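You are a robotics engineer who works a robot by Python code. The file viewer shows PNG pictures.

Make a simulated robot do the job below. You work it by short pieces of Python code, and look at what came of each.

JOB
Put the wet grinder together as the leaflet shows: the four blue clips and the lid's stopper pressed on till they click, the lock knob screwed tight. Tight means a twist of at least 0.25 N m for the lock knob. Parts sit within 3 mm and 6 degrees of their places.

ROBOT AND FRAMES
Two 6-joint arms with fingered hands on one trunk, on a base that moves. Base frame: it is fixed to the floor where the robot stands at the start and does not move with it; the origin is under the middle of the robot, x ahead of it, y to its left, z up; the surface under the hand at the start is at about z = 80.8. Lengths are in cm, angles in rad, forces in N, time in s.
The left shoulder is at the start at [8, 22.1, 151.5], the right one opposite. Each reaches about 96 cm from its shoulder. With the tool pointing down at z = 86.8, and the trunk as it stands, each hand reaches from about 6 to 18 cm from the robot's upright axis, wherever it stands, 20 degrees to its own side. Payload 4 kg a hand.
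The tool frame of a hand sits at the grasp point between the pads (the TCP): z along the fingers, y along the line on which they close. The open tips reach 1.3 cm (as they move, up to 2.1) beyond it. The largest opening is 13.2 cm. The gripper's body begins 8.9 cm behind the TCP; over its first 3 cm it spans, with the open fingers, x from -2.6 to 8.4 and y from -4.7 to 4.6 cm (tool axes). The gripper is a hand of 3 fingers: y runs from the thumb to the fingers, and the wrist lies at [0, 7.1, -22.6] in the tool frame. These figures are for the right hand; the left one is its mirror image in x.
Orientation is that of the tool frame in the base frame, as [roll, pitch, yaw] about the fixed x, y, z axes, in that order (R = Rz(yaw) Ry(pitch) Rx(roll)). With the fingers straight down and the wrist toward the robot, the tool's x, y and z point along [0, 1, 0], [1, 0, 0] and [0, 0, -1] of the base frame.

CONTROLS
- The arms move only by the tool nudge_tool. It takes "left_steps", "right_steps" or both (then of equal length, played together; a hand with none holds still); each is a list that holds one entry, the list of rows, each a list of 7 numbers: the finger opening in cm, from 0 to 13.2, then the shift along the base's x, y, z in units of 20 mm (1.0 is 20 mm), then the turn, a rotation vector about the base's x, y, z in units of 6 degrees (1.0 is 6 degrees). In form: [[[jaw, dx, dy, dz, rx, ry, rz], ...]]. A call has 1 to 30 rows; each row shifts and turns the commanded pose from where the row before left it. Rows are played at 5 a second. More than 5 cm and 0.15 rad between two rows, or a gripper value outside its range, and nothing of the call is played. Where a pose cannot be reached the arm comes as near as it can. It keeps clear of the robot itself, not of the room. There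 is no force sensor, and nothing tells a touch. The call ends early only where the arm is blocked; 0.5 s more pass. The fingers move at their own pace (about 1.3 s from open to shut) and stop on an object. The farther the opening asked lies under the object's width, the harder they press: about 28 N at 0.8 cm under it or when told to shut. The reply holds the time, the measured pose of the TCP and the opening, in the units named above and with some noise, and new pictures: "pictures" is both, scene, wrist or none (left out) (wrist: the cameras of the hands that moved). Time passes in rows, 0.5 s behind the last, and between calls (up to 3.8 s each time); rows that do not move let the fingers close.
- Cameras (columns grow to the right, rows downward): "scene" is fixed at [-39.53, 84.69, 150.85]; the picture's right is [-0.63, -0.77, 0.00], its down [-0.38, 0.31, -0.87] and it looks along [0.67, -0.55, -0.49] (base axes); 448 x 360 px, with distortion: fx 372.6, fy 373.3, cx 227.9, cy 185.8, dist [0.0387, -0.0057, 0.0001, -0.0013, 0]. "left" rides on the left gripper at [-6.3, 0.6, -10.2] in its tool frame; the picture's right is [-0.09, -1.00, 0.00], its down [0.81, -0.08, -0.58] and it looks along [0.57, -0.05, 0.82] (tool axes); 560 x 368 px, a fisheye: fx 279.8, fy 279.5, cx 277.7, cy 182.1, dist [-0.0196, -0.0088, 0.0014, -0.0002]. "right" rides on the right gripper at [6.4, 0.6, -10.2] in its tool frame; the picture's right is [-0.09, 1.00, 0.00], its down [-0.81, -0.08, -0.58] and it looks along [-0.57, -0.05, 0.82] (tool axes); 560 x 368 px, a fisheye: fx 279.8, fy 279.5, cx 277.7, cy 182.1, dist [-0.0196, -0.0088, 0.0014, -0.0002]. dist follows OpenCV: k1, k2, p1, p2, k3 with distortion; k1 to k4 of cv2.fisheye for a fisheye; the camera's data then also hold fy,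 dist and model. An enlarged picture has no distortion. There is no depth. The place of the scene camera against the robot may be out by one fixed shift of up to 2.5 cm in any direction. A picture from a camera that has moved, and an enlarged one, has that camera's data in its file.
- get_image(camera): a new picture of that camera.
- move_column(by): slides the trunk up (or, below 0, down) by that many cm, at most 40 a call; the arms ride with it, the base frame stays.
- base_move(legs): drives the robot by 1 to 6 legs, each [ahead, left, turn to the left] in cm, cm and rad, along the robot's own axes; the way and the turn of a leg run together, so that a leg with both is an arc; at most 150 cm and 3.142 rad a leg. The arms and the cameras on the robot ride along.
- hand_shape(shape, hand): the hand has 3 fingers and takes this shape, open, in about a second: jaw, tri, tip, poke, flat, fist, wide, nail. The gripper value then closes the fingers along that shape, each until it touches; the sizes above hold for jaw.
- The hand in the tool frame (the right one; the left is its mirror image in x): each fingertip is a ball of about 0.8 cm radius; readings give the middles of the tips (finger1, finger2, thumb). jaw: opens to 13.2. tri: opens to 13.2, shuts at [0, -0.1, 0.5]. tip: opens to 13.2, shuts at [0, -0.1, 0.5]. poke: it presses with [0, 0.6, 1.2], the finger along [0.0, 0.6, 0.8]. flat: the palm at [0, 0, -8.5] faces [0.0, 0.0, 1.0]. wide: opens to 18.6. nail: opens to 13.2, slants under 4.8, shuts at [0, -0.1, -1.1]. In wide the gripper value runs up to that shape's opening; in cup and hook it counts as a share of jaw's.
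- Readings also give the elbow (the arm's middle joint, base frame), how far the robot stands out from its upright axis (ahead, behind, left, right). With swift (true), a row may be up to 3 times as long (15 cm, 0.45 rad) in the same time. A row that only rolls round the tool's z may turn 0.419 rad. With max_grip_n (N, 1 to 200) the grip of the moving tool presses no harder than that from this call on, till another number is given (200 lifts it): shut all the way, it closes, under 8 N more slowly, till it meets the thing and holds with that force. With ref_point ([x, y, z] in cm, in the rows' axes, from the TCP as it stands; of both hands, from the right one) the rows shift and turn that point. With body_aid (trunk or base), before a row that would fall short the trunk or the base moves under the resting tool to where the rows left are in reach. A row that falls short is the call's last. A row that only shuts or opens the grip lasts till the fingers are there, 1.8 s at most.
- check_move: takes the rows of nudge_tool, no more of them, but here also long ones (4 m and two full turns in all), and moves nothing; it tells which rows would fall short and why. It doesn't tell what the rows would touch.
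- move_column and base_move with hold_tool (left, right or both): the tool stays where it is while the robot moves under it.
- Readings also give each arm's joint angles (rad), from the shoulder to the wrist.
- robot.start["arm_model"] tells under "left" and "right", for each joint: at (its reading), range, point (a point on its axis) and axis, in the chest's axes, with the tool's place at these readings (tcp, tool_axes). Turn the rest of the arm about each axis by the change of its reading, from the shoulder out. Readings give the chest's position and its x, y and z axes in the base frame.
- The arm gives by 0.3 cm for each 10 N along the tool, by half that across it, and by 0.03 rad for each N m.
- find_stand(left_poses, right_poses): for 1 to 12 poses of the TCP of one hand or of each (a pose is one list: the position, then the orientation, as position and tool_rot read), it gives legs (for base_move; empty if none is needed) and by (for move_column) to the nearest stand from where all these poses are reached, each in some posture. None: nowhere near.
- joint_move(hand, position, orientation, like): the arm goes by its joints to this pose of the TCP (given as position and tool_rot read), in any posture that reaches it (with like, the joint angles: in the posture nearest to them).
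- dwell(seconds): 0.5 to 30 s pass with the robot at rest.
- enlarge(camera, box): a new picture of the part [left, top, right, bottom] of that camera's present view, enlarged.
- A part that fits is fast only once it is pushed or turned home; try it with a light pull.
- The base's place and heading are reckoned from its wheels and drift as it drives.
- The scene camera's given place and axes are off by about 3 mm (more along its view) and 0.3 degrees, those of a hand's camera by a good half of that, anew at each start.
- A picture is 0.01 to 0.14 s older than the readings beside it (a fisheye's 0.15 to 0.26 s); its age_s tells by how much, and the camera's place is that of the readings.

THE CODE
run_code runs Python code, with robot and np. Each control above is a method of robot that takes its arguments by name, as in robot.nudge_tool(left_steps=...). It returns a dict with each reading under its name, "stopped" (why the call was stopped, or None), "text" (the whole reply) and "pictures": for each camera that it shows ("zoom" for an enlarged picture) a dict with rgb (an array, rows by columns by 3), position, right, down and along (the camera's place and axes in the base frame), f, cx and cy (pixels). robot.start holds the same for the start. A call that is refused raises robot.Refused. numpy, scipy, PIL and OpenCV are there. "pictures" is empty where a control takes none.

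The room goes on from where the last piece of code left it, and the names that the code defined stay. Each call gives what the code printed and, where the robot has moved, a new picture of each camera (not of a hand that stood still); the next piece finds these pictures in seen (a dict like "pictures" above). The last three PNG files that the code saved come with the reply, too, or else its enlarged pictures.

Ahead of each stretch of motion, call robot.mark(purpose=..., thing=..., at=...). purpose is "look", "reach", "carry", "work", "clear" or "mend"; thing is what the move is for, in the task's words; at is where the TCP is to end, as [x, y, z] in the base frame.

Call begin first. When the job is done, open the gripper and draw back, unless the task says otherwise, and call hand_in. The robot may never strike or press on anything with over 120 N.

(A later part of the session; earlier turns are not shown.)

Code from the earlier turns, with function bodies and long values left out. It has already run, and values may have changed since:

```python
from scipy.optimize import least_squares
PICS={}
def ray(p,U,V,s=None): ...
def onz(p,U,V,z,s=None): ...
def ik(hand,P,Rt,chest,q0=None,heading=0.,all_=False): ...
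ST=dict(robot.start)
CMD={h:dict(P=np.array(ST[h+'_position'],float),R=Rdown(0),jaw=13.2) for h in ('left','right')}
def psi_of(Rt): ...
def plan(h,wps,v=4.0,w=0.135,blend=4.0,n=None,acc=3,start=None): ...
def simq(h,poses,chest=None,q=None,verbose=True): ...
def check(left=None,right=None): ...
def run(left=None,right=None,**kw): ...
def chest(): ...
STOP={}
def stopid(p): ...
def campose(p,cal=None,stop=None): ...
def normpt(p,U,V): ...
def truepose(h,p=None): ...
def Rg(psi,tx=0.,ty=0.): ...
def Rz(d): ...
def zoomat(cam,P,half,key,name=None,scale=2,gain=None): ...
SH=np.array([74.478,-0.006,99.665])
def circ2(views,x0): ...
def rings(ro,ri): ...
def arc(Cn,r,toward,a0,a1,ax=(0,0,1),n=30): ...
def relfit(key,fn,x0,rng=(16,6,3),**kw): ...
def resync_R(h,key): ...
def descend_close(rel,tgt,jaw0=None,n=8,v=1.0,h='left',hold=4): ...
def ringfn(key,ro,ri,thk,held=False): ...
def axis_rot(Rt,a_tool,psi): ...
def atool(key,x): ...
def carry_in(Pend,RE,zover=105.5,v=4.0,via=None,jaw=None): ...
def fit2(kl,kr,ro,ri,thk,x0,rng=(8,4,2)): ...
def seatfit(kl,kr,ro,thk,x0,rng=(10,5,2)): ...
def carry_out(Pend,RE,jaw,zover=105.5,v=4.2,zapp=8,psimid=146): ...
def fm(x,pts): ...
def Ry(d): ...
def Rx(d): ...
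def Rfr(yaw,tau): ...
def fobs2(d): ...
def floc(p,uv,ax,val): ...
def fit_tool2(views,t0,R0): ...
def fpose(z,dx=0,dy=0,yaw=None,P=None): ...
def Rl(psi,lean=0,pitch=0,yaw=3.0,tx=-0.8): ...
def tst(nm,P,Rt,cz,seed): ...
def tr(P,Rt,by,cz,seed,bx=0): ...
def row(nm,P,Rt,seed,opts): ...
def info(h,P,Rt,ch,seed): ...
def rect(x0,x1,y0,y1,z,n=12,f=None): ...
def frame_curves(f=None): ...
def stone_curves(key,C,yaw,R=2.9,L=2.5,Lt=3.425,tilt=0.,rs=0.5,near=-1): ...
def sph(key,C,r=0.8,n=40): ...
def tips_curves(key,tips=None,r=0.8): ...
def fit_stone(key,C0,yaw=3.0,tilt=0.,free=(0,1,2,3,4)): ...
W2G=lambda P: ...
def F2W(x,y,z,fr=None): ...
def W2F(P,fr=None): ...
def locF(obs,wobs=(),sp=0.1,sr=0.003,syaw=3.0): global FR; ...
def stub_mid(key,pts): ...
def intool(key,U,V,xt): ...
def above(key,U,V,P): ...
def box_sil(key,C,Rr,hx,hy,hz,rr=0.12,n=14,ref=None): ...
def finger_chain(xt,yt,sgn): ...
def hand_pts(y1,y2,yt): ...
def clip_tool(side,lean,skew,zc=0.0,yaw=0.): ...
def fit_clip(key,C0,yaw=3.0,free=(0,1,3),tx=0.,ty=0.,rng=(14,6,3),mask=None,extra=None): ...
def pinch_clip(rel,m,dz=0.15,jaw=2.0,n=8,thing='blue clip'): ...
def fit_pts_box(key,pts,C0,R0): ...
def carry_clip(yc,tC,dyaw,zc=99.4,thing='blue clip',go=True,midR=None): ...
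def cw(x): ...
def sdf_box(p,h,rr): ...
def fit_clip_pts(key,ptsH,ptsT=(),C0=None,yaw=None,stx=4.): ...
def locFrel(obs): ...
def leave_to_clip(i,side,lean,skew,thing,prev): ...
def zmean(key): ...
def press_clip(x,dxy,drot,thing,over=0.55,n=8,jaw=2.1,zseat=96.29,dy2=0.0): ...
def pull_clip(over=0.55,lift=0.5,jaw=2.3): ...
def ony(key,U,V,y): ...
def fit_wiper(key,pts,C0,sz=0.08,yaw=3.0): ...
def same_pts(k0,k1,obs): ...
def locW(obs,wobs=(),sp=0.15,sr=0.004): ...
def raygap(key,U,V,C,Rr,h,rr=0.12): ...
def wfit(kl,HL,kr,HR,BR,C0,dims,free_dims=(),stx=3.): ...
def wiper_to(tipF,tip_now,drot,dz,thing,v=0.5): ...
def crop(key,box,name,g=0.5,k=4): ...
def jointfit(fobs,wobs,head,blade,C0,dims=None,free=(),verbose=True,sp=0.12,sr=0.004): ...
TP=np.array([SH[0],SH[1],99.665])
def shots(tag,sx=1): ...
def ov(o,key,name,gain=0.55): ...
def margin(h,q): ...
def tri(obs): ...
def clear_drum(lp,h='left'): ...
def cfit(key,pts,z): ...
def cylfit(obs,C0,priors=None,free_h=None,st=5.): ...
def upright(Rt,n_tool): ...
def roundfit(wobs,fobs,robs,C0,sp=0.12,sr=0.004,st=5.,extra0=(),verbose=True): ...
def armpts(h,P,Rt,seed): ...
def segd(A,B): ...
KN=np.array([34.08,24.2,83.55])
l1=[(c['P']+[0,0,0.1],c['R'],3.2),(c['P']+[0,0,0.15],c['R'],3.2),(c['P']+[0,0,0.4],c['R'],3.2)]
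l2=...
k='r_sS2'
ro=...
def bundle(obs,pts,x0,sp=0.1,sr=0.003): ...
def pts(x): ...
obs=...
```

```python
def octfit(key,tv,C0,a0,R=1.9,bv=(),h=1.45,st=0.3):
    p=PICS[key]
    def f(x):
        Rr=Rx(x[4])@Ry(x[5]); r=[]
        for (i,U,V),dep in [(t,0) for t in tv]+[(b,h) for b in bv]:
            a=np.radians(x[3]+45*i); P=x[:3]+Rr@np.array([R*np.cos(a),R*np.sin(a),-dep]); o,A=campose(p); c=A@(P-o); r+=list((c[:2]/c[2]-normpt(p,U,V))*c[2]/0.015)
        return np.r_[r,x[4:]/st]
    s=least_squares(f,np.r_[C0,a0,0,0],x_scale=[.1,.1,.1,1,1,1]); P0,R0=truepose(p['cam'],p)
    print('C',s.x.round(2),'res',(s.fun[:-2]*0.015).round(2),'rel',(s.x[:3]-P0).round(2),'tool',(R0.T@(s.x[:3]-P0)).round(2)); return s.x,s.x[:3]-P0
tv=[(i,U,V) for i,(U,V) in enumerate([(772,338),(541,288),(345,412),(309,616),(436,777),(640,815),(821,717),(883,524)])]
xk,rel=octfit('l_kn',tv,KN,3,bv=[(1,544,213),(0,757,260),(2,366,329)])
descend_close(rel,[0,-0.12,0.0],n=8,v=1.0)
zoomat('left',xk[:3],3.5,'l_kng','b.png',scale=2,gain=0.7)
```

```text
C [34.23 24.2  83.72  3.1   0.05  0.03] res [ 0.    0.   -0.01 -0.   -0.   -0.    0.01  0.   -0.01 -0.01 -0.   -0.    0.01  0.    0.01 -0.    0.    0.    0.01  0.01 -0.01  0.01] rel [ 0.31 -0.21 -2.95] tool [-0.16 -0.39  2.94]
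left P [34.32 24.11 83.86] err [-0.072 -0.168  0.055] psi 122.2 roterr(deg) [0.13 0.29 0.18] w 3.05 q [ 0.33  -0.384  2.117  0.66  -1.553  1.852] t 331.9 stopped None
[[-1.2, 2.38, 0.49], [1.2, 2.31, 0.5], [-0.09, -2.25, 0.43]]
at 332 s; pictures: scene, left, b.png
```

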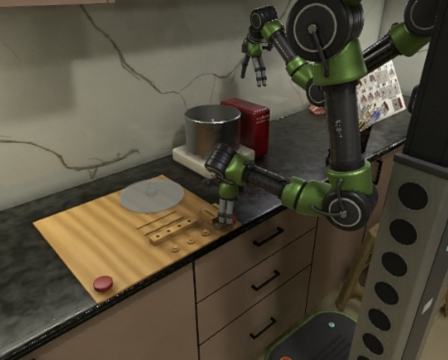

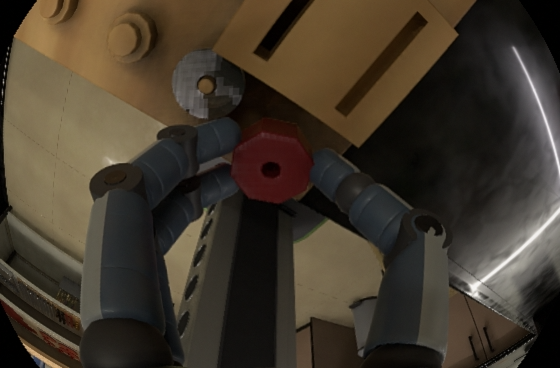

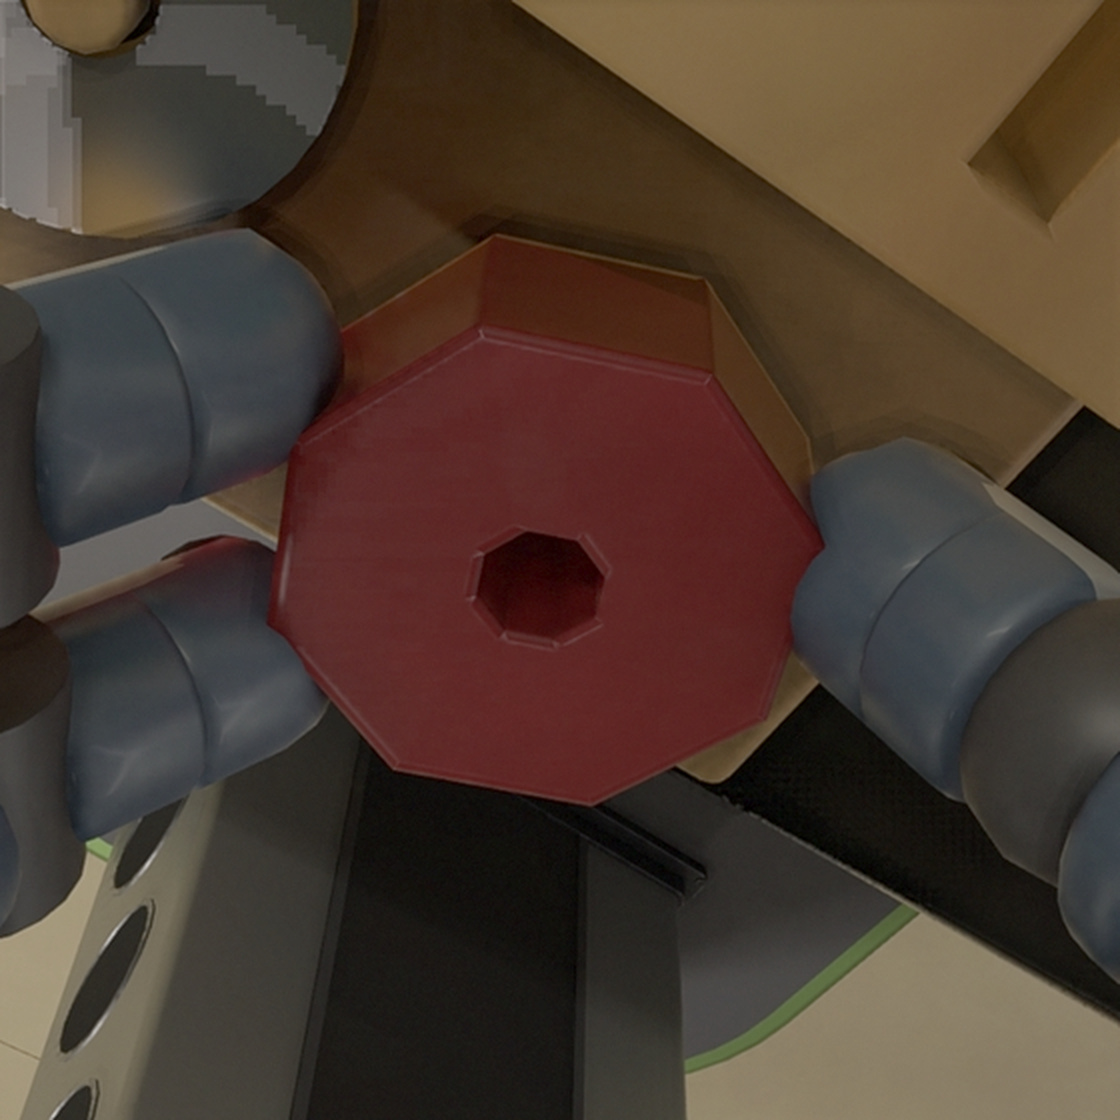

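```python
tv=[(0,712,373),(1,481,325),(4,394,769),(5,593,806),(6,766,719),(7,825,546),(3,268,624)]
xkg,rel=octfit('l_kng',tv,xk[:3],3,bv=[(1,497,234),(0,705,278),(7,810,437)],st=3)
c=CMD['left']; Rn=Rz(-12)@c['R']; PB=c['P']+np.array([40.45-34.25,25.88-24.2,1.93])
l1=[(c['P']+[0,0,z],c['R'],0.0) for z in (0.5,1.3)]
l1+=plan('left',[(c['P']+[0,0,3.3],None,None),(PB+[0,0,1.3],Rn,None),(PB+[0,0,0.35],None,None)],v=1.6,blend=1.0,acc=1,start=dict(P=l1[-1][0],R=c['R'],jaw=0.0))
l1+=[(PB+[0,0,0.1],Rn,0.0),(PB,Rn,0.0)]
WS=np.array([35.34,28.6,82.8]); RW=Rg(104,-0.8); HW=WS+[0,0,3.0]-RW@np.array([0,-0.15,0])+[0.1,0.12,0]
l2=[(PB,Rn,0.0),(PB,Rn,4.2),(PB,Rn,4.2),(PB+[0,0,0.4],Rn,4.2)]
l3=plan('left',[(PB+[0,0,2.3],None,None),(HW+[0.8,-0.4,1.6],RW,4.0),(HW,None,None)],v=1.8,blend=1.0,acc=2,start=dict(P=l2[-1][0],R=Rn,jaw=4.2))
print(np.array([q[0] for q in l1+l2+l3]).round(2)); simq('left',l1+l2+l3); check(left=l1+l2+l3)
```

```text
C [34.14 24.3  83.87  3.11 -0.37 -0.33] res [ 0.    0.   -0.01  0.   -0.   -0.01 -0.   -0.01  0.01 -0.    0.01 -0.01 -0.01  0.01 -0.01  0.    0.01  0.   -0.    0.02] rel [-0.12  0.05  0.02] tool [ 0.07  0.11 -0.02]
[[34.39 24.28 84.31]
 [34.39 24.28 85.11]
 [34.47 24.3  86.59]
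 [35.48 24.57 87.09]
 [36.99 24.98 87.08]
 [38.49 25.39 87.06]
 [40.   25.8  87.04]
 [40.59 25.96 86.09]
 [40.59 25.96 85.84]
 [40.59 25.96 85.74]
 [40.59 25.96 85.74]
 [40.59 25.96 85.74]
 [40.59 25.96 85.74]
 [40.59 25.96 86.14]
 [40.59 25.96 87.02]
 [39.94 26.33 87.93]
 [38.43 27.2  87.72]
 [36.91 28.06 87.5 ]
 [35.79 28.67 86.57]
 [35.4  28.87 85.8 ]]
left rows 20 max ik err 0.00 at 7 
 min [ 0.332 -0.373  1.979  0.667 -1.927  1.548] 
 max [ 0.485 -0.149  2.177  0.723 -1.575  1.89 ] 
 end [ 0.485 -0.233  2.052  0.711 -1.916  1.548]
every row is in reach
left fingertips at the last pose, as now bent (base frame): [[35.8, 31.4, 85.3], [33.5, 30.7, 85.3], [35.8, 26.5, 85.3]]
at 332 s; pictures: scene
```

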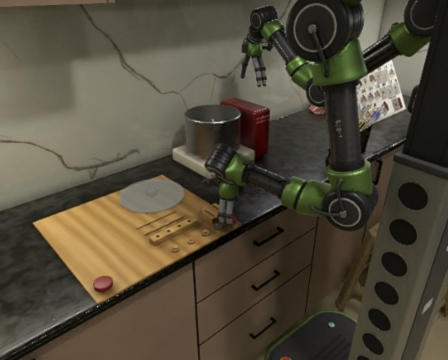

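```python
robot.mark(purpose='carry',thing='lock knob (out of the way of the washer)',at=PB.tolist())
run(left=l1+l2[:1])
robot.mark(purpose='reach',thing='steel washer',at=[35.4,28.8,83.1])
run(left=l2[1:]+l3)
zoomat('left',WS,3.0,'l_ws','b.png',scale=2,gain=0.7)
zoomat('left',[37,27,83],7,'l_wsw','c.png',scale=2,gain=0.7)
```

```text
left P [40.45 25.74 86.11] err [-0.142 -0.218  0.375] psi 109.9 roterr(deg) [ 0.29 -0.2  -0.14] w 3.04 q [ 0.321 -0.166  2.007  0.696 -1.759  1.759] t 334.3 stopped None
left P [35.26 28.77 85.82] err [-0.144 -0.096  0.018] psi 104.0 roterr(deg) [ 0.13 -0.14  0.01] w 3.98 q [ 0.48  -0.248  2.072  0.709 -1.913  1.55 ] t 337.4 stopped None
at 337 s; pictures: scene, left, b.png, c.png
```

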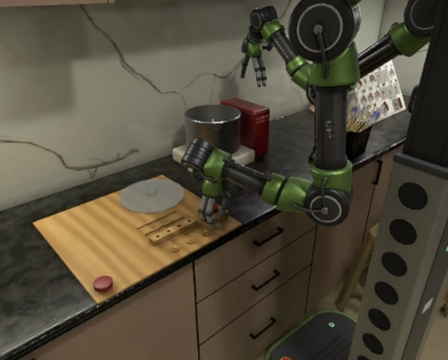

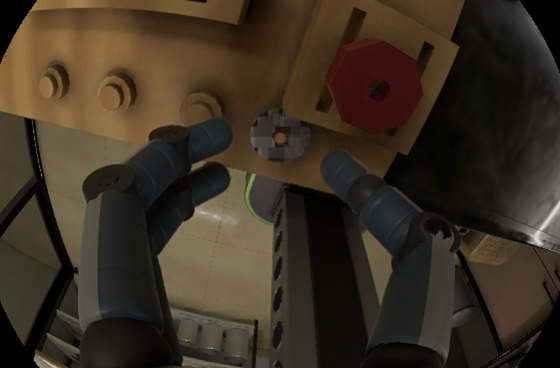

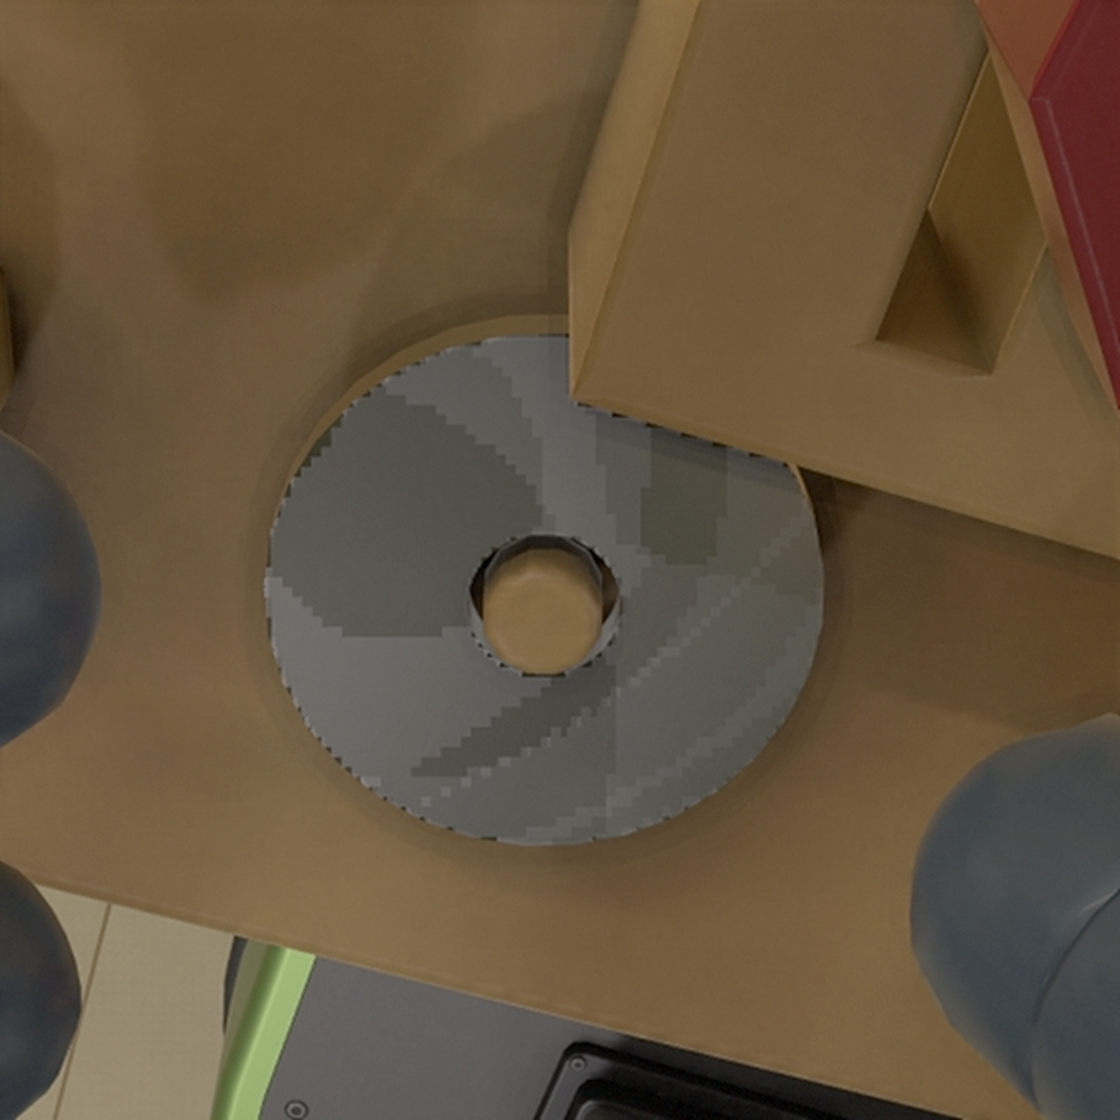

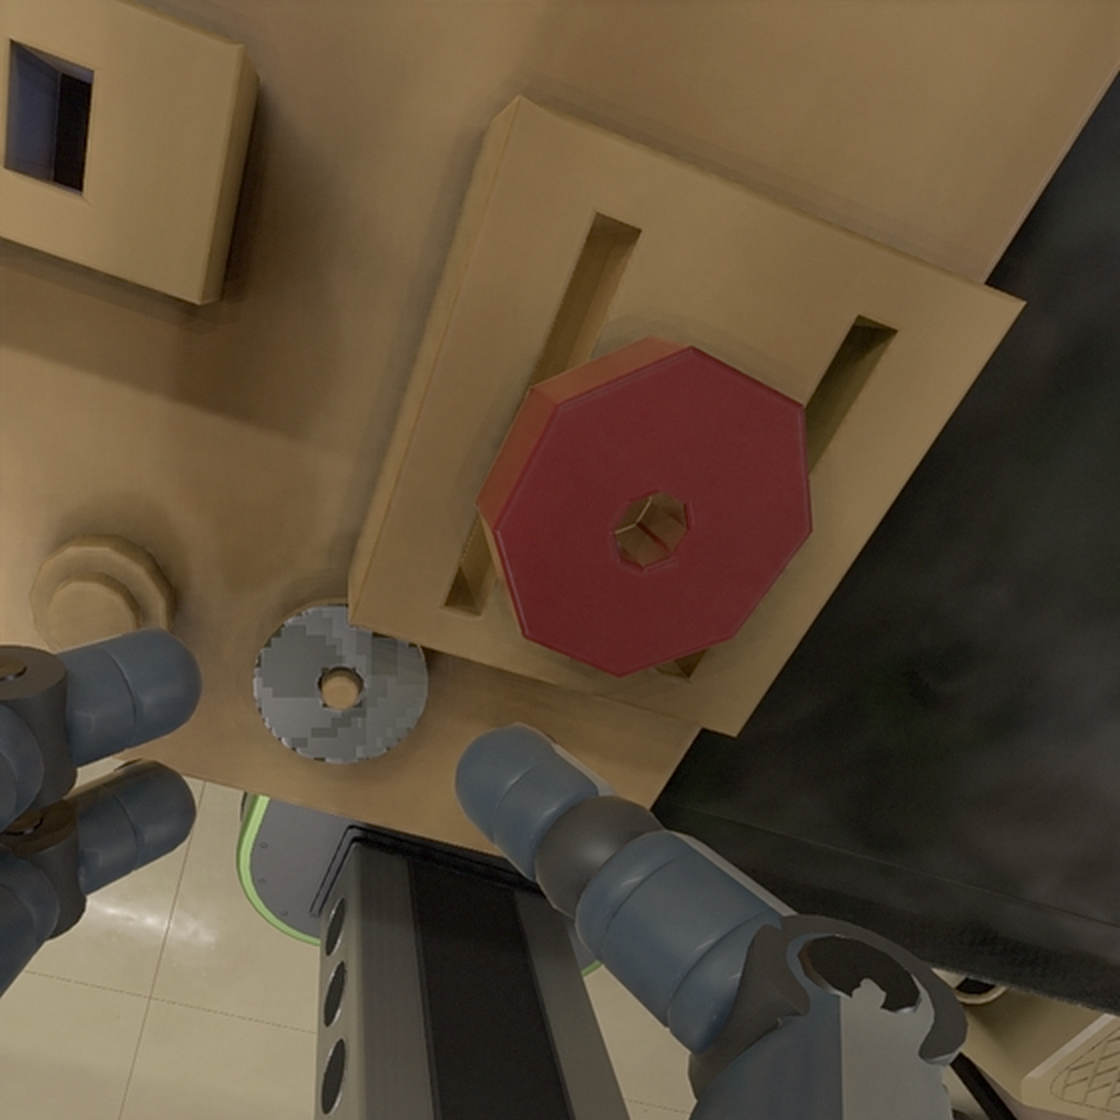

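```python
tv=[(i,U,V) for i,(U,V) in enumerate([(805,404),(693,347),(555,402),(493,531),(524,638),(622,676),(739,636),(813,529)])]
xk2,rel=octfit('l_wsw',tv,[40.4,25.8,85.8],-54,bv=[(2,531,386),(3,476,508),(1,651,337)],st=1)
k='l_ws'
wpts=[(265,590),(545,335),(824,590),(545,846),(350,405),(350,770),(740,770),(800,483)]
hp=[(469,603),(546,532),(622,603),(545,677)]
P0,R0=truepose('left',PICS[k]); print('TCP',P0,PICS[k]['read'][0])
for z in (82.6,82.8,83.0,83.2): print(z,cfit(k,wpts,z),cfit(k,hp,z))
for z in (84.2,84.4,84.6):
    B=[onz(PICS['l_wsw'],U,V,z) for U,V in [(352,624),(521,95),(1027,303),(737,737)]]; print(z,B[0].round(2),np.linalg.norm(B[0]-B[1]).round(2),np.linalg.norm(B[1]-B[2]).round(2),np.linalg.norm(B[2]-B[3]).round(2),np.linalg.norm(B[3]-B[0]).round(2))
o,d=ray(PICS[k],569,238); Bt=onz(PICS[k],573,400,84.3); t=np.linalg.lstsq(d[:2,None],Bt[:2]-o[:2],rcond=None)[0][0]; print('block bottom if top 84.3',o+t*d)
o,d=ray(PICS[k],545,314); Wt=onz(PICS[k],545,335,82.9); t=np.linalg.lstsq(d[:2,None],Wt[:2]-o[:2],rcond=None)[0][0]; print('washer bottom if top 82.9',o+t*d)
```

```text
C [ 39.96  26.35  86.21 -24.99  -0.24   0.71] res [-0.01 -0.02 -0.01 -0.03  0.01  0.03 -0.   -0.    0.02  0.    0.01  0.03 -0.03  0.02  0.02  0.    0.    0.04  0.01 -0.07 -0.02 -0.01] rel [ 4.92 -2.48  0.42] tool [-4.18 -3.59 -0.47]
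TCP [35.041 28.833 85.795] [35.26 28.77 85.82]
82.6 (array([35.132, 28.595,  1.595]), np.float64(0.01)) (array([35.129, 28.587,  0.446]), np.float64(0.008))
82.8 (array([35.223, 28.626,  1.571]), np.float64(0.01)) (array([35.219, 28.618,  0.44 ]), np.float64(0.008))
83.0 (array([35.313, 28.657,  1.548]), np.float64(0.009)) (array([35.31 , 28.649,  0.433]), np.float64(0.008))
83.2 (array([35.404, 28.688,  1.524]), np.float64(0.009)) (array([35.4  , 28.68 ,  0.426]), np.float64(0.008))
84.2 [36.93 29.05 84.2 ] 6.34 6.74 6.34 6.72
84.4 [37.   29.07 84.4 ] 6.24 6.63 6.24 6.61
84.6 [37.08 29.1  84.6 ] 6.13 6.51 6.13 6.5
block bottom if top 84.3 [36.946 29.108 81.886]
washer bottom if top 82.9 [36.728 29.165 82.579]
at 337 s; pictures: none, as the robot has not moved
```

```python
print('pin top',tri([('l_knw',148,326),('l_wsw',92,620)]))
for z in (82.3,82.6,82.9): print(z,'ped',cfit('l_knw',[(78,300),(150,222),(252,330),(195,420),(105,375),(215,260)],z),'pin',cfit('l_knw',[(90,310),(140,259),(205,335),(165,394),(108,368),(185,285)],z))
WC=np.array([35.17,28.61,82.68])
def sd_cyl(p,c,R,top): return np.hypot(max(np.hypot(p[0]-c[0],p[1]-c[1])-R,0),max(p[2]-top,0))
def sd_blk(p):
    f=Rz(-3)@(p-np.array([36.87,29.03,0])); return np.linalg.norm([max(-f[0],f[0]-6.4,0),max(f[1],-6.8-f[1],0),max(p[2]-84.05,0)])
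for ps in (92,96,100,104):
    for jw,yc in ((3.4,0.15),(2.6,0.08)):
        Rt=Rg(ps,-1.6); P=WC-Rt@[0,yc,0.28]; b={'ped':9,'pin':9,'blk':9,'wsh':9}
        for nm,t,p,r in hand_pts(0.8+jw/2,0.8+jw/2,0.9+jw/2):
            w=P+Rt@p
            for kk,v in (('ped',sd_cyl(w,(35.0,33.2),1.45,82.25)),('pin',sd_cyl(w,(35.0,33.2),0.9,82.8)),('blk',sd_blk(w)),('wsh',sd_cyl(w,WC,1.6,82.68))): b[kk]=min(b[kk],round(v-r,2))
        q,e=ik('left',P,Rt,chest(),q0=np.array(ST['left_joint angles'])); print(ps,jw,b,'margin',margin('left',q).round(2),round(e,2))
```

```text
pin top (array([35.263, 32.979, 83.361]), [0.03, 0.03])
82.3 ped (array([35.119, 33.126,  1.204]), np.float64(0.036)) pin (array([34.934, 33.324,  0.827]), np.float64(0.05))
82.6 ped (array([35.204, 33.022,  1.179]), np.float64(0.035)) pin (array([35.023, 33.217,  0.81 ]), np.float64(0.049))
82.9 ped (array([35.289, 32.919,  1.155]), np.float64(0.035)) pin (array([35.112, 33.109,  0.793]), np.float64(0.048))
92 3.4 {'ped': np.float64(0.17), 'pin': np.float64(0.21), 'blk': np.float64(0.79), 'wsh': np.float64(0.24)} margin 0.05 0.0
92 2.6 {'ped': np.float64(0.34), 'pin': np.float64(0.34), 'blk': np.float64(0.78), 'wsh': np.float64(-0.22)} margin 0.04 0.0
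96 3.4 {'ped': np.float64(0.06), 'pin': np.float64(0.07), 'blk': np.float64(0.51), 'wsh': np.float64(0.24)} margin 0.09 0.0
96 2.6 {'ped': np.float64(0.25), 'pin': np.float64(0.2), 'blk': np.float64(0.53), 'wsh': np.float64(-0.22)} margin 0.08 0.0
100 3.4 {'ped': np.float64(-0.04), 'pin': np.float64(-0.04), 'blk': np.float64(0.24), 'wsh': np.float64(0.24)} margin 0.13 0.0
100 2.6 {'ped': np.float64(0.16), 'pin': np.float64(0.08), 'blk': np.float64(0.29), 'wsh': np.float64(-0.22)} margin 0.13 0.0
104 3.4 {'ped': np.float64(-0.11), 'pin': np.float64(-0.15), 'blk': np.float64(-0.03), 'wsh': np.float64(0.24)} margin 0.17 0.0
104 2.6 {'ped': np.float64(0.07), 'pin': np.float64(-0.0), 'blk': np.float64(0.04), 'wsh': np.float64(-0.22)} margin 0.17 0.0
at 337 s; pictures: none, as the robot has not moved
```

```python
c=CMD['left']; P0,R0=truepose('left',PICS['l_ws']); rel=WC-P0; print(rel)
RW=Rg(95,-1.6); G=c['P']+rel-RW@np.array([0,0.13,0.28])
lp=plan('left',[(G+[0,0,1.5],RW,3.5),(G,None,3.5)],v=0.8,blend=0.5,acc=2,w=0.07)
print(np.array([q[0] for q in lp]).round(2),[round(psi_of(q[1])) for q in lp]); simq('left',lp); check(left=lp)
run(left=lp)
zoomat('left',WC,3.0,'l_ws2','b.png',scale=2,gain=0.7); print(ST['left_fingertips'])
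```

```text
[ 0.129 -0.223 -3.115]
[[35.43 28.8  85.56]
 [35.48 28.67 85.07]
 [35.53 28.55 84.56]
 [35.54 28.51 83.95]
 [35.54 28.51 83.29]
 [35.54 28.51 82.96]] [102, 99, 96, 95, 95, 95]
left rows 6 max ik err 0.00 at 0 
 min [ 0.452 -0.23   1.955  0.669 -1.957  1.388] 
 max [ 0.48  -0.216  2.04   0.706 -1.924  1.522] 
 end [ 0.452 -0.218  1.955  0.669 -1.93   1.388]
every row is in reach
left fingertips at the last pose, as now bent (base frame): [[36.3, 31.2, 82.5], [33.9, 31.1, 82.4], [35.6, 25.5, 82.4]]
left P [35.4  28.33 83.1 ] err [-0.145 -0.175  0.137] psi 95.0 roterr(deg) [-0.03  0.11 -0.04] w 3.59 q [ 0.443 -0.229  1.977  0.672 -1.929  1.4  ] t 339.1 stopped None
[[-1.27, 2.49, 0.49], [1.19, 2.44, 0.46], [0.04, -2.62, 0.31]]
at 339 s; pictures: scene, left, b.png
```

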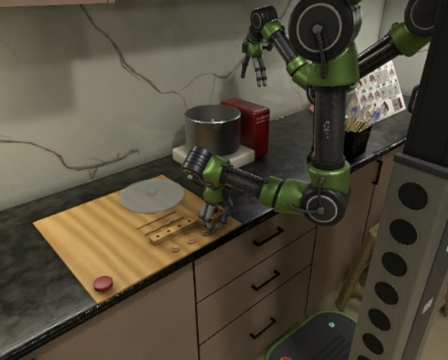

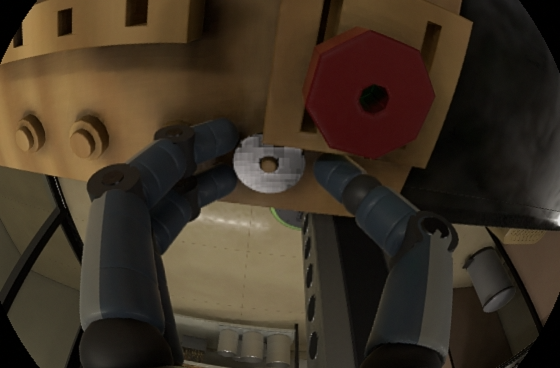

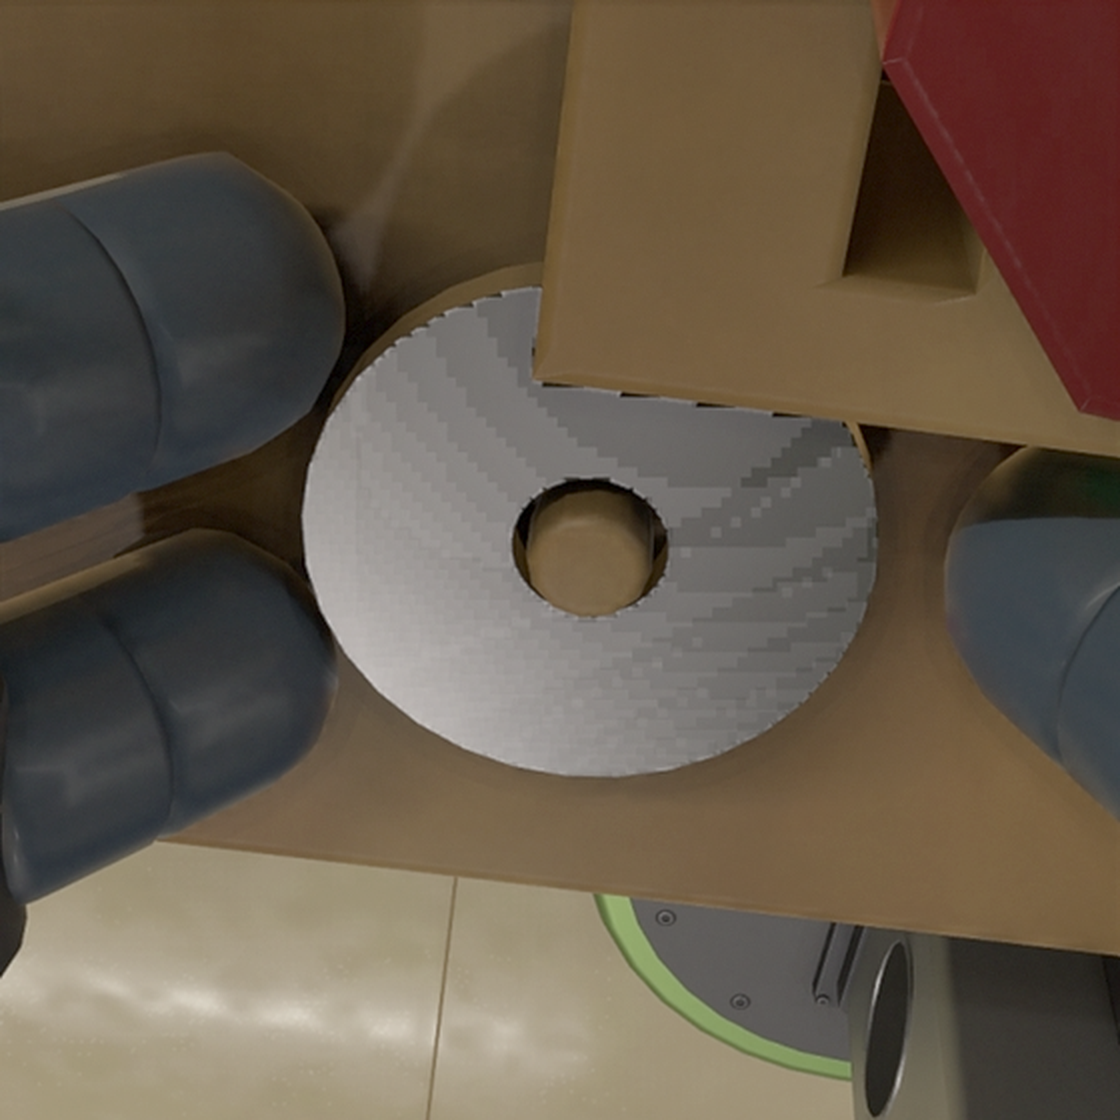

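```python
k='l_ws2'; P0,R0=truepose('left',PICS[k])
wp=[(302,520),(520,289),(876,540),(600,777),(385,353),(400,703),(800,705),(860,452)]; hp=[(513,545),(590,478),(668,548),(590,617)]
for R_ in (1.57,1.6):
    x=cylfit([(k,U,V,R_,0) for U,V in wp]+[(k,U,V,R_*0.28,0) for U,V in hp],WC,st=0.2); print(R_,'in tool',(R0.T@(x[:3]-P0)).round(2))
```

```text
C [35.453 28.541 82.885] tilt [-0.1  -0.02] sd [0.02 0.   0.02 0.19 0.19] res [ 0.02  0.   -0.01  0.01  0.   -0.02  0.    0.   -0.01  0.   -0.01  0.01]
1.57 in tool [-0.03  0.23  0.24]
C [35.33  28.531 82.684] tilt [-0.11 -0.02] sd [0.02 0.   0.03 0.19 0.19] res [ 0.02  0.   -0.01  0.01  0.   -0.02  0.    0.   -0.01  0.   -0.01  0.01]
1.6 in tool [0.09 0.22 0.44]
at 339 s; pictures: none, as the robot has not moved
```

```python
c=CMD['left']; G=c['P']+c['R']@np.array([0.03,0.10,0.05])
run(left=[(G,c['R'],3.2)]+[(G,c['R'],0.0)]*3,max_grip_n=6); print(ST['left_fingertips'])
zoomat('left',WC,3.0,'l_wsg','b.png',scale=2,gain=0.7)
```

```text
left P [35.34 28.43 83.  ] err [-0.166 -0.174  0.084] psi 95.1 roterr(deg) [-0.02 -0.    0.08] w 2.88 q [ 0.449 -0.229  1.977  0.672 -1.93   1.396] t 340.7 stopped None
[[-1.19, 1.88, 0.4], [1.25, 2.0, 0.28], [0.03, -2.12, 0.25]]
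at 341 s; pictures: scene, left, b.png
```

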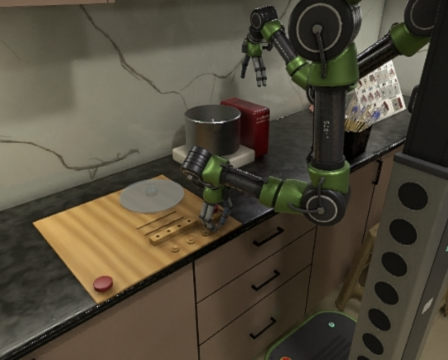

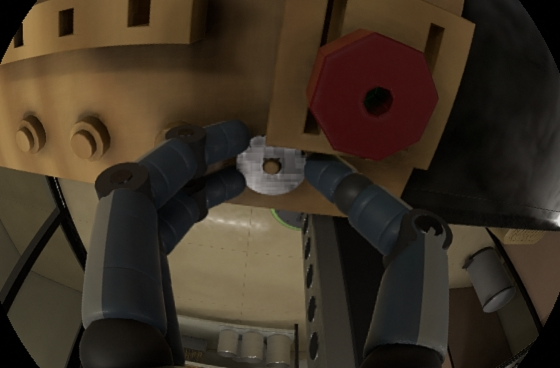

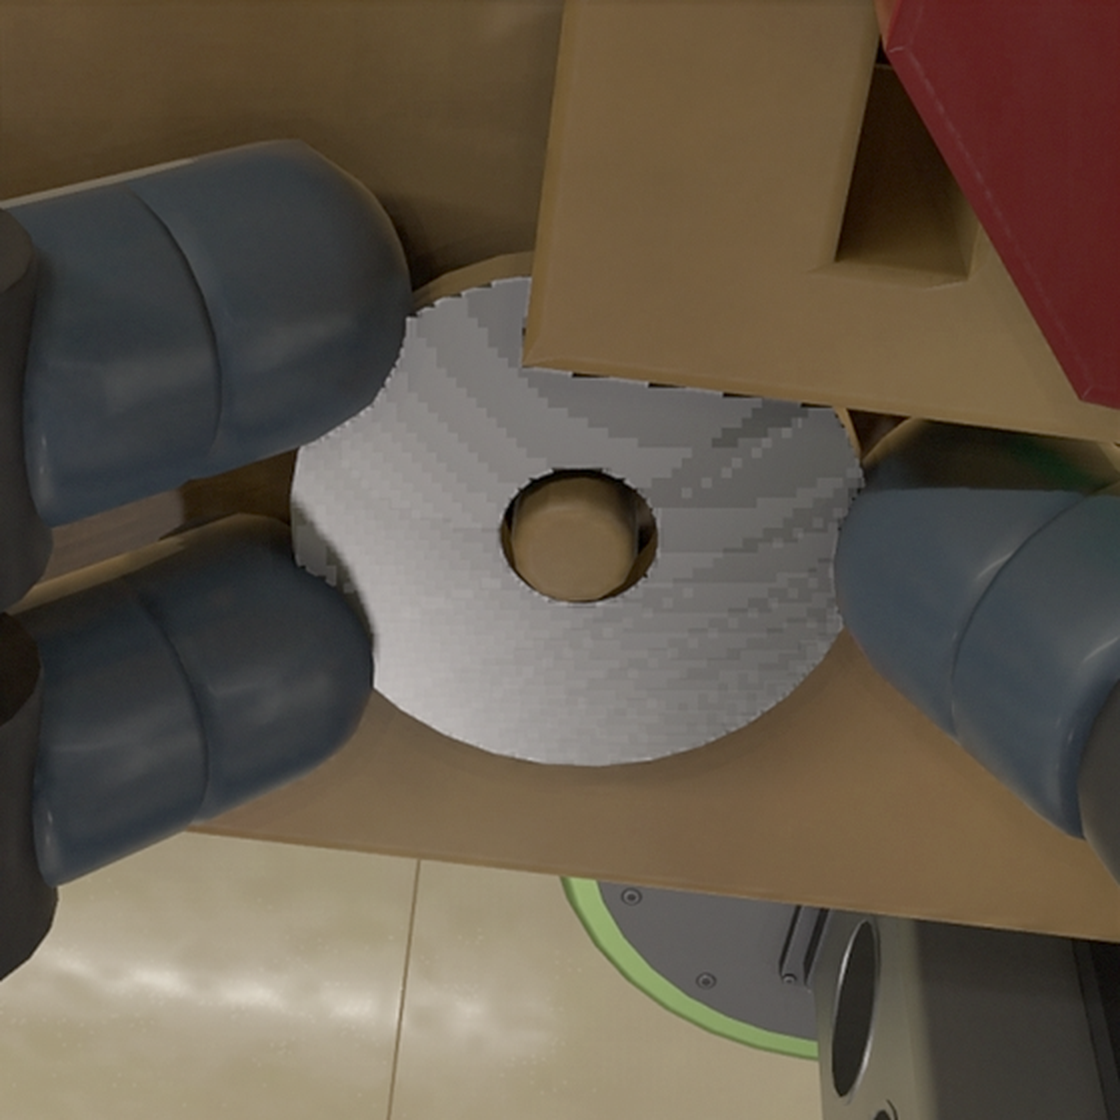

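```python
c=CMD['left']
robot.mark(purpose='carry',thing='steel washer',at=[74.5,0.1,98.6])
lp=[(c['P']+[0,0,0.25],c['R'],0.0),(c['P']+[0,0,0.7],c['R'],0.0),(c['P']+[-0.1,0,1.5],Rz(2)@c['R'],0.0),(c['P']+[-0.1,0,2.4],Rz(6)@c['R'],0.0)]
simq('left',lp); run(left=lp); print(ST['left_fingertips'])
zoomat('left',WC+[0,0,2.4],3.0,'l_wsl','b.png',scale=2,gain=0.7)
```

```text
left rows 4 max ik err 0.00 at 1 
 min [ 0.455 -0.226  1.956  0.67  -1.947  1.39 ] 
 max [ 0.464 -0.211  2.031  0.692 -1.925  1.509] 
 end [ 0.464 -0.226  2.031  0.692 -1.925  1.509]
left P [35.23 28.47 85.21] err [-0.176 -0.134 -0.106] psi 101.2 roterr(deg) [0.04 0.3  0.21] w 2.49 q [ 0.454 -0.243  2.054  0.691 -1.92   1.522] t 342.0 stopped None
[[-1.19, 1.98, 0.52], [1.17, 2.07, 0.57], [-0.06, -2.11, 0.41]]
at 342 s; pictures: scene, left, b.png
```

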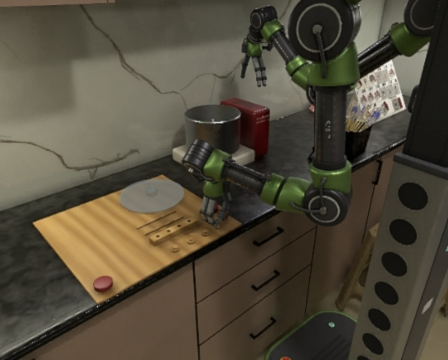

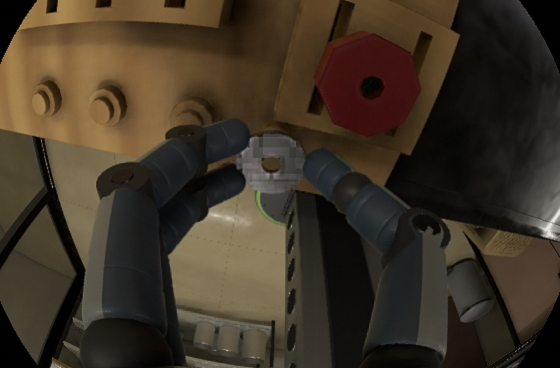

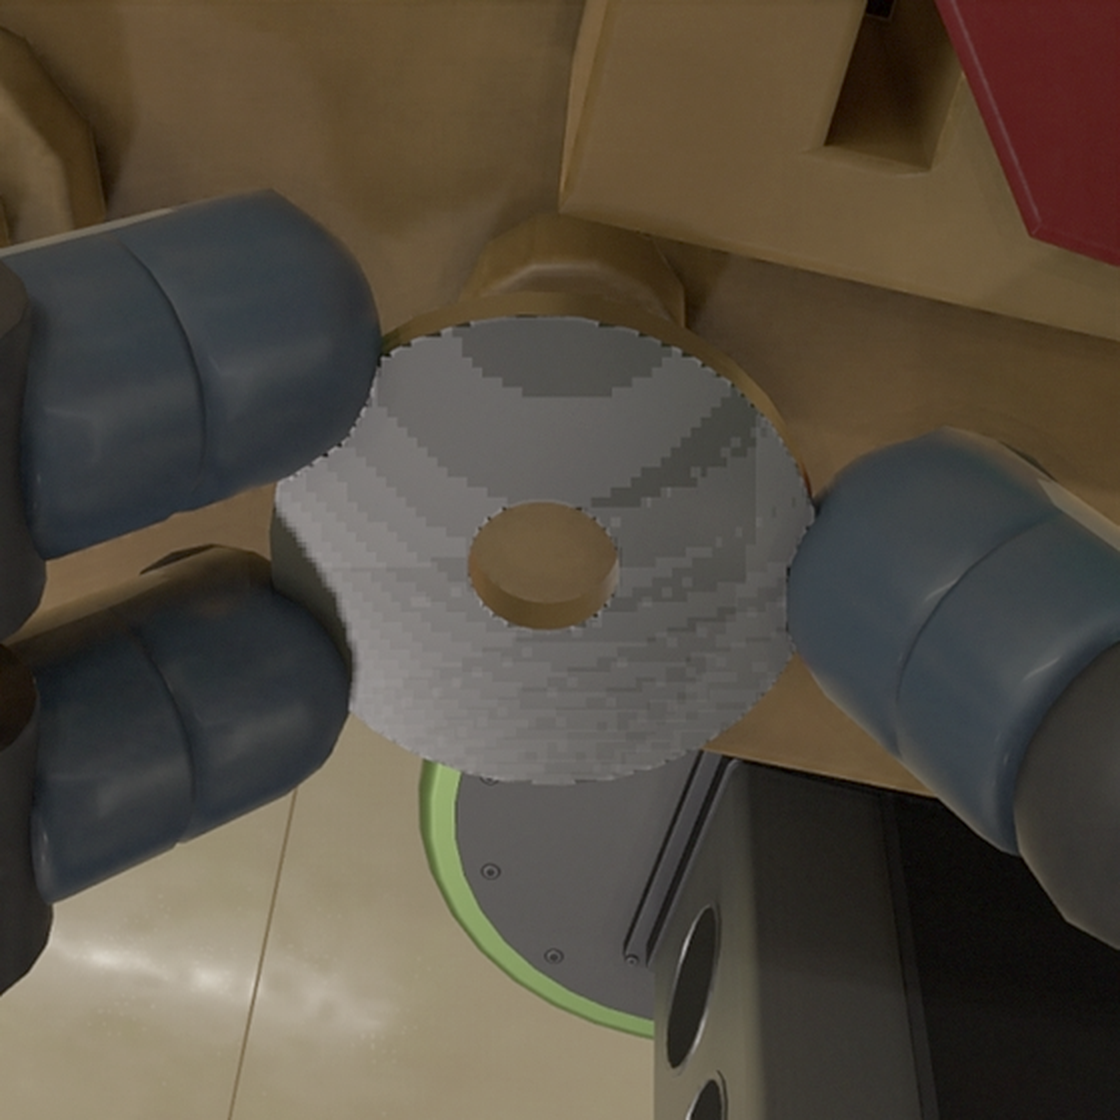

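```python
k='l_wsl'; P0,R0=truepose('left',PICS[k])
wp=[(271,550),(276,492),(420,335),(545,315),(660,340),(760,410),(808,495),(760,702),(680,759),(560,785),(440,766),(370,726)]; hp=[(468,565),(544,500),(620,566),(545,630)]
xw=cylfit([(k,U,V,1.6,0) for U,V in wp]+[(k,U,V,0.448,0) for U,V in hp],WC+[0,0,2.3],st=5)
tWs=R0.T@(xw[:3]-P0); nW=R0.T@(Rx(xw[3])@Ry(xw[4])@np.array([0,0,1.])); print('in tool',tWs,nW)
c=CMD['left']; RE=upright(Rz(140-psi_of(c['R']))@c['R'],nW)
Pend=np.array([SH[0],SH[1],99.665+0.3+0.55])-RE@tWs+[0.17,0.2,0]
lp=plan('left',[(c['P']+[1.0,0,4.0],Rz(12)@c['R'],None),([47,23,97],Rz(30)@c['R'],None),([59,15,106],RE,None),([Pend[0]-1.0,Pend[1]+1.0,105.5],None,None),(Pend+[0,0,2.0],None,None)],v=3.8,blend=3)
lp+=[(Pend+[0,0,z],RE,0.0) for z in (1.1,0.4,0)]
simq('left',lp); print(np.array([q[0] for q in lp]).round(1)); print(clear_drum([(P,R,2.5) for P,R,j in lp])); check(left=lp)
```

```text
C [34.979 28.68  84.747] tilt [-0.59  0.4 ] sd [0.02 0.01 0.04 0.47 0.46] res [-0.    0.    0.   -0.01 -0.    0.   -0.    0.    0.   -0.    0.01 -0.   -0.01 -0.   -0.   -0.01]
in tool [0.13  0.119 0.46 ] [-0.005  0.038 -0.999]
left rows 21 max ik err 0.00 at 0 
 min [-0.276 -0.226  0.969  0.265 -1.915  1.563] 
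 max [ 0.462  0.857  2.155  0.708 -1.212  2.732] 
 end [-0.276  0.845  0.969  0.27  -1.212  2.703]
[[ 35.6  28.6  86.2]
 [ 36.1  28.6  87.9]
 [ 37.7  27.9  90.2]
 [ 40.4  26.5  92.2]
 [ 43.2  25.   94.3]
 [ 46.   23.5  96.3]
 [ 48.7  21.8  98.3]
 [ 51.4  20.1 100.3]
 [ 54.1  18.3 102.3]
 [ 56.7  16.5 104.3]
 [ 59.4  14.5 105.7]
 [ 62.2  12.1 105.9]
 [ 64.9   9.5 105.8]
 [ 67.7   6.9 105.7]
 [ 70.4   4.4 105.6]
 [ 73.2   1.8 105.5]
 [ 74.4   0.6 104.1]
 [ 74.8   0.2 103. ]
 [ 74.8   0.2 102.1]
 [ 74.8   0.2 101.4]
 [ 74.8   0.2 101. ]]
[9.  9.  9.  9.  9.  9.  9.  9.  9.  8.8 6.9 4.3 2.5 2.5 3.3 5.6 6.  6.1 5.6 5.2 5. ]
every row is in reach
left fingertips at the last pose, as now bent (base frame): [[73.9, 2.3, 100.5], [72.3, 0.5, 100.5], [76.3, -1.3, 100.4]]
at 342 s; pictures: scene
```

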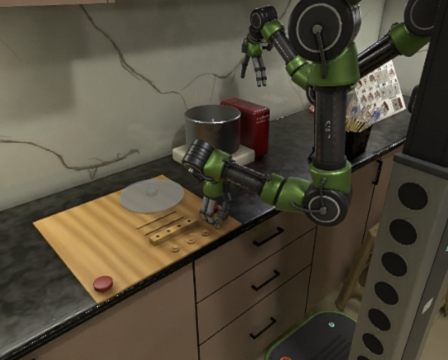

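```python
run(left=lp); print(ST['left_fingertips'])
zoomat('right',[SH[0],SH[1],98.8],3.6,'r_hW','a.png',scale=2,gain=0.55)
zoomat('left',[SH[0],SH[1],99.5],3.0,'l_hW','b.png',scale=2,gain=0.55)
```

```text
left P [ 74.62   0.04 100.84] err [-0.214 -0.164 -0.131] psi 140.1 roterr(deg) [0.33 0.26 0.11] w 2.55 q [-0.288  0.829  1.016  0.255 -1.237  2.723] t 347.1 stopped None
[[-1.18, 1.87, 0.46], [1.24, 1.98, 0.52], [-0.06, -2.11, 0.41]]
at 347 s; pictures: scene, left, a.png, b.png
```

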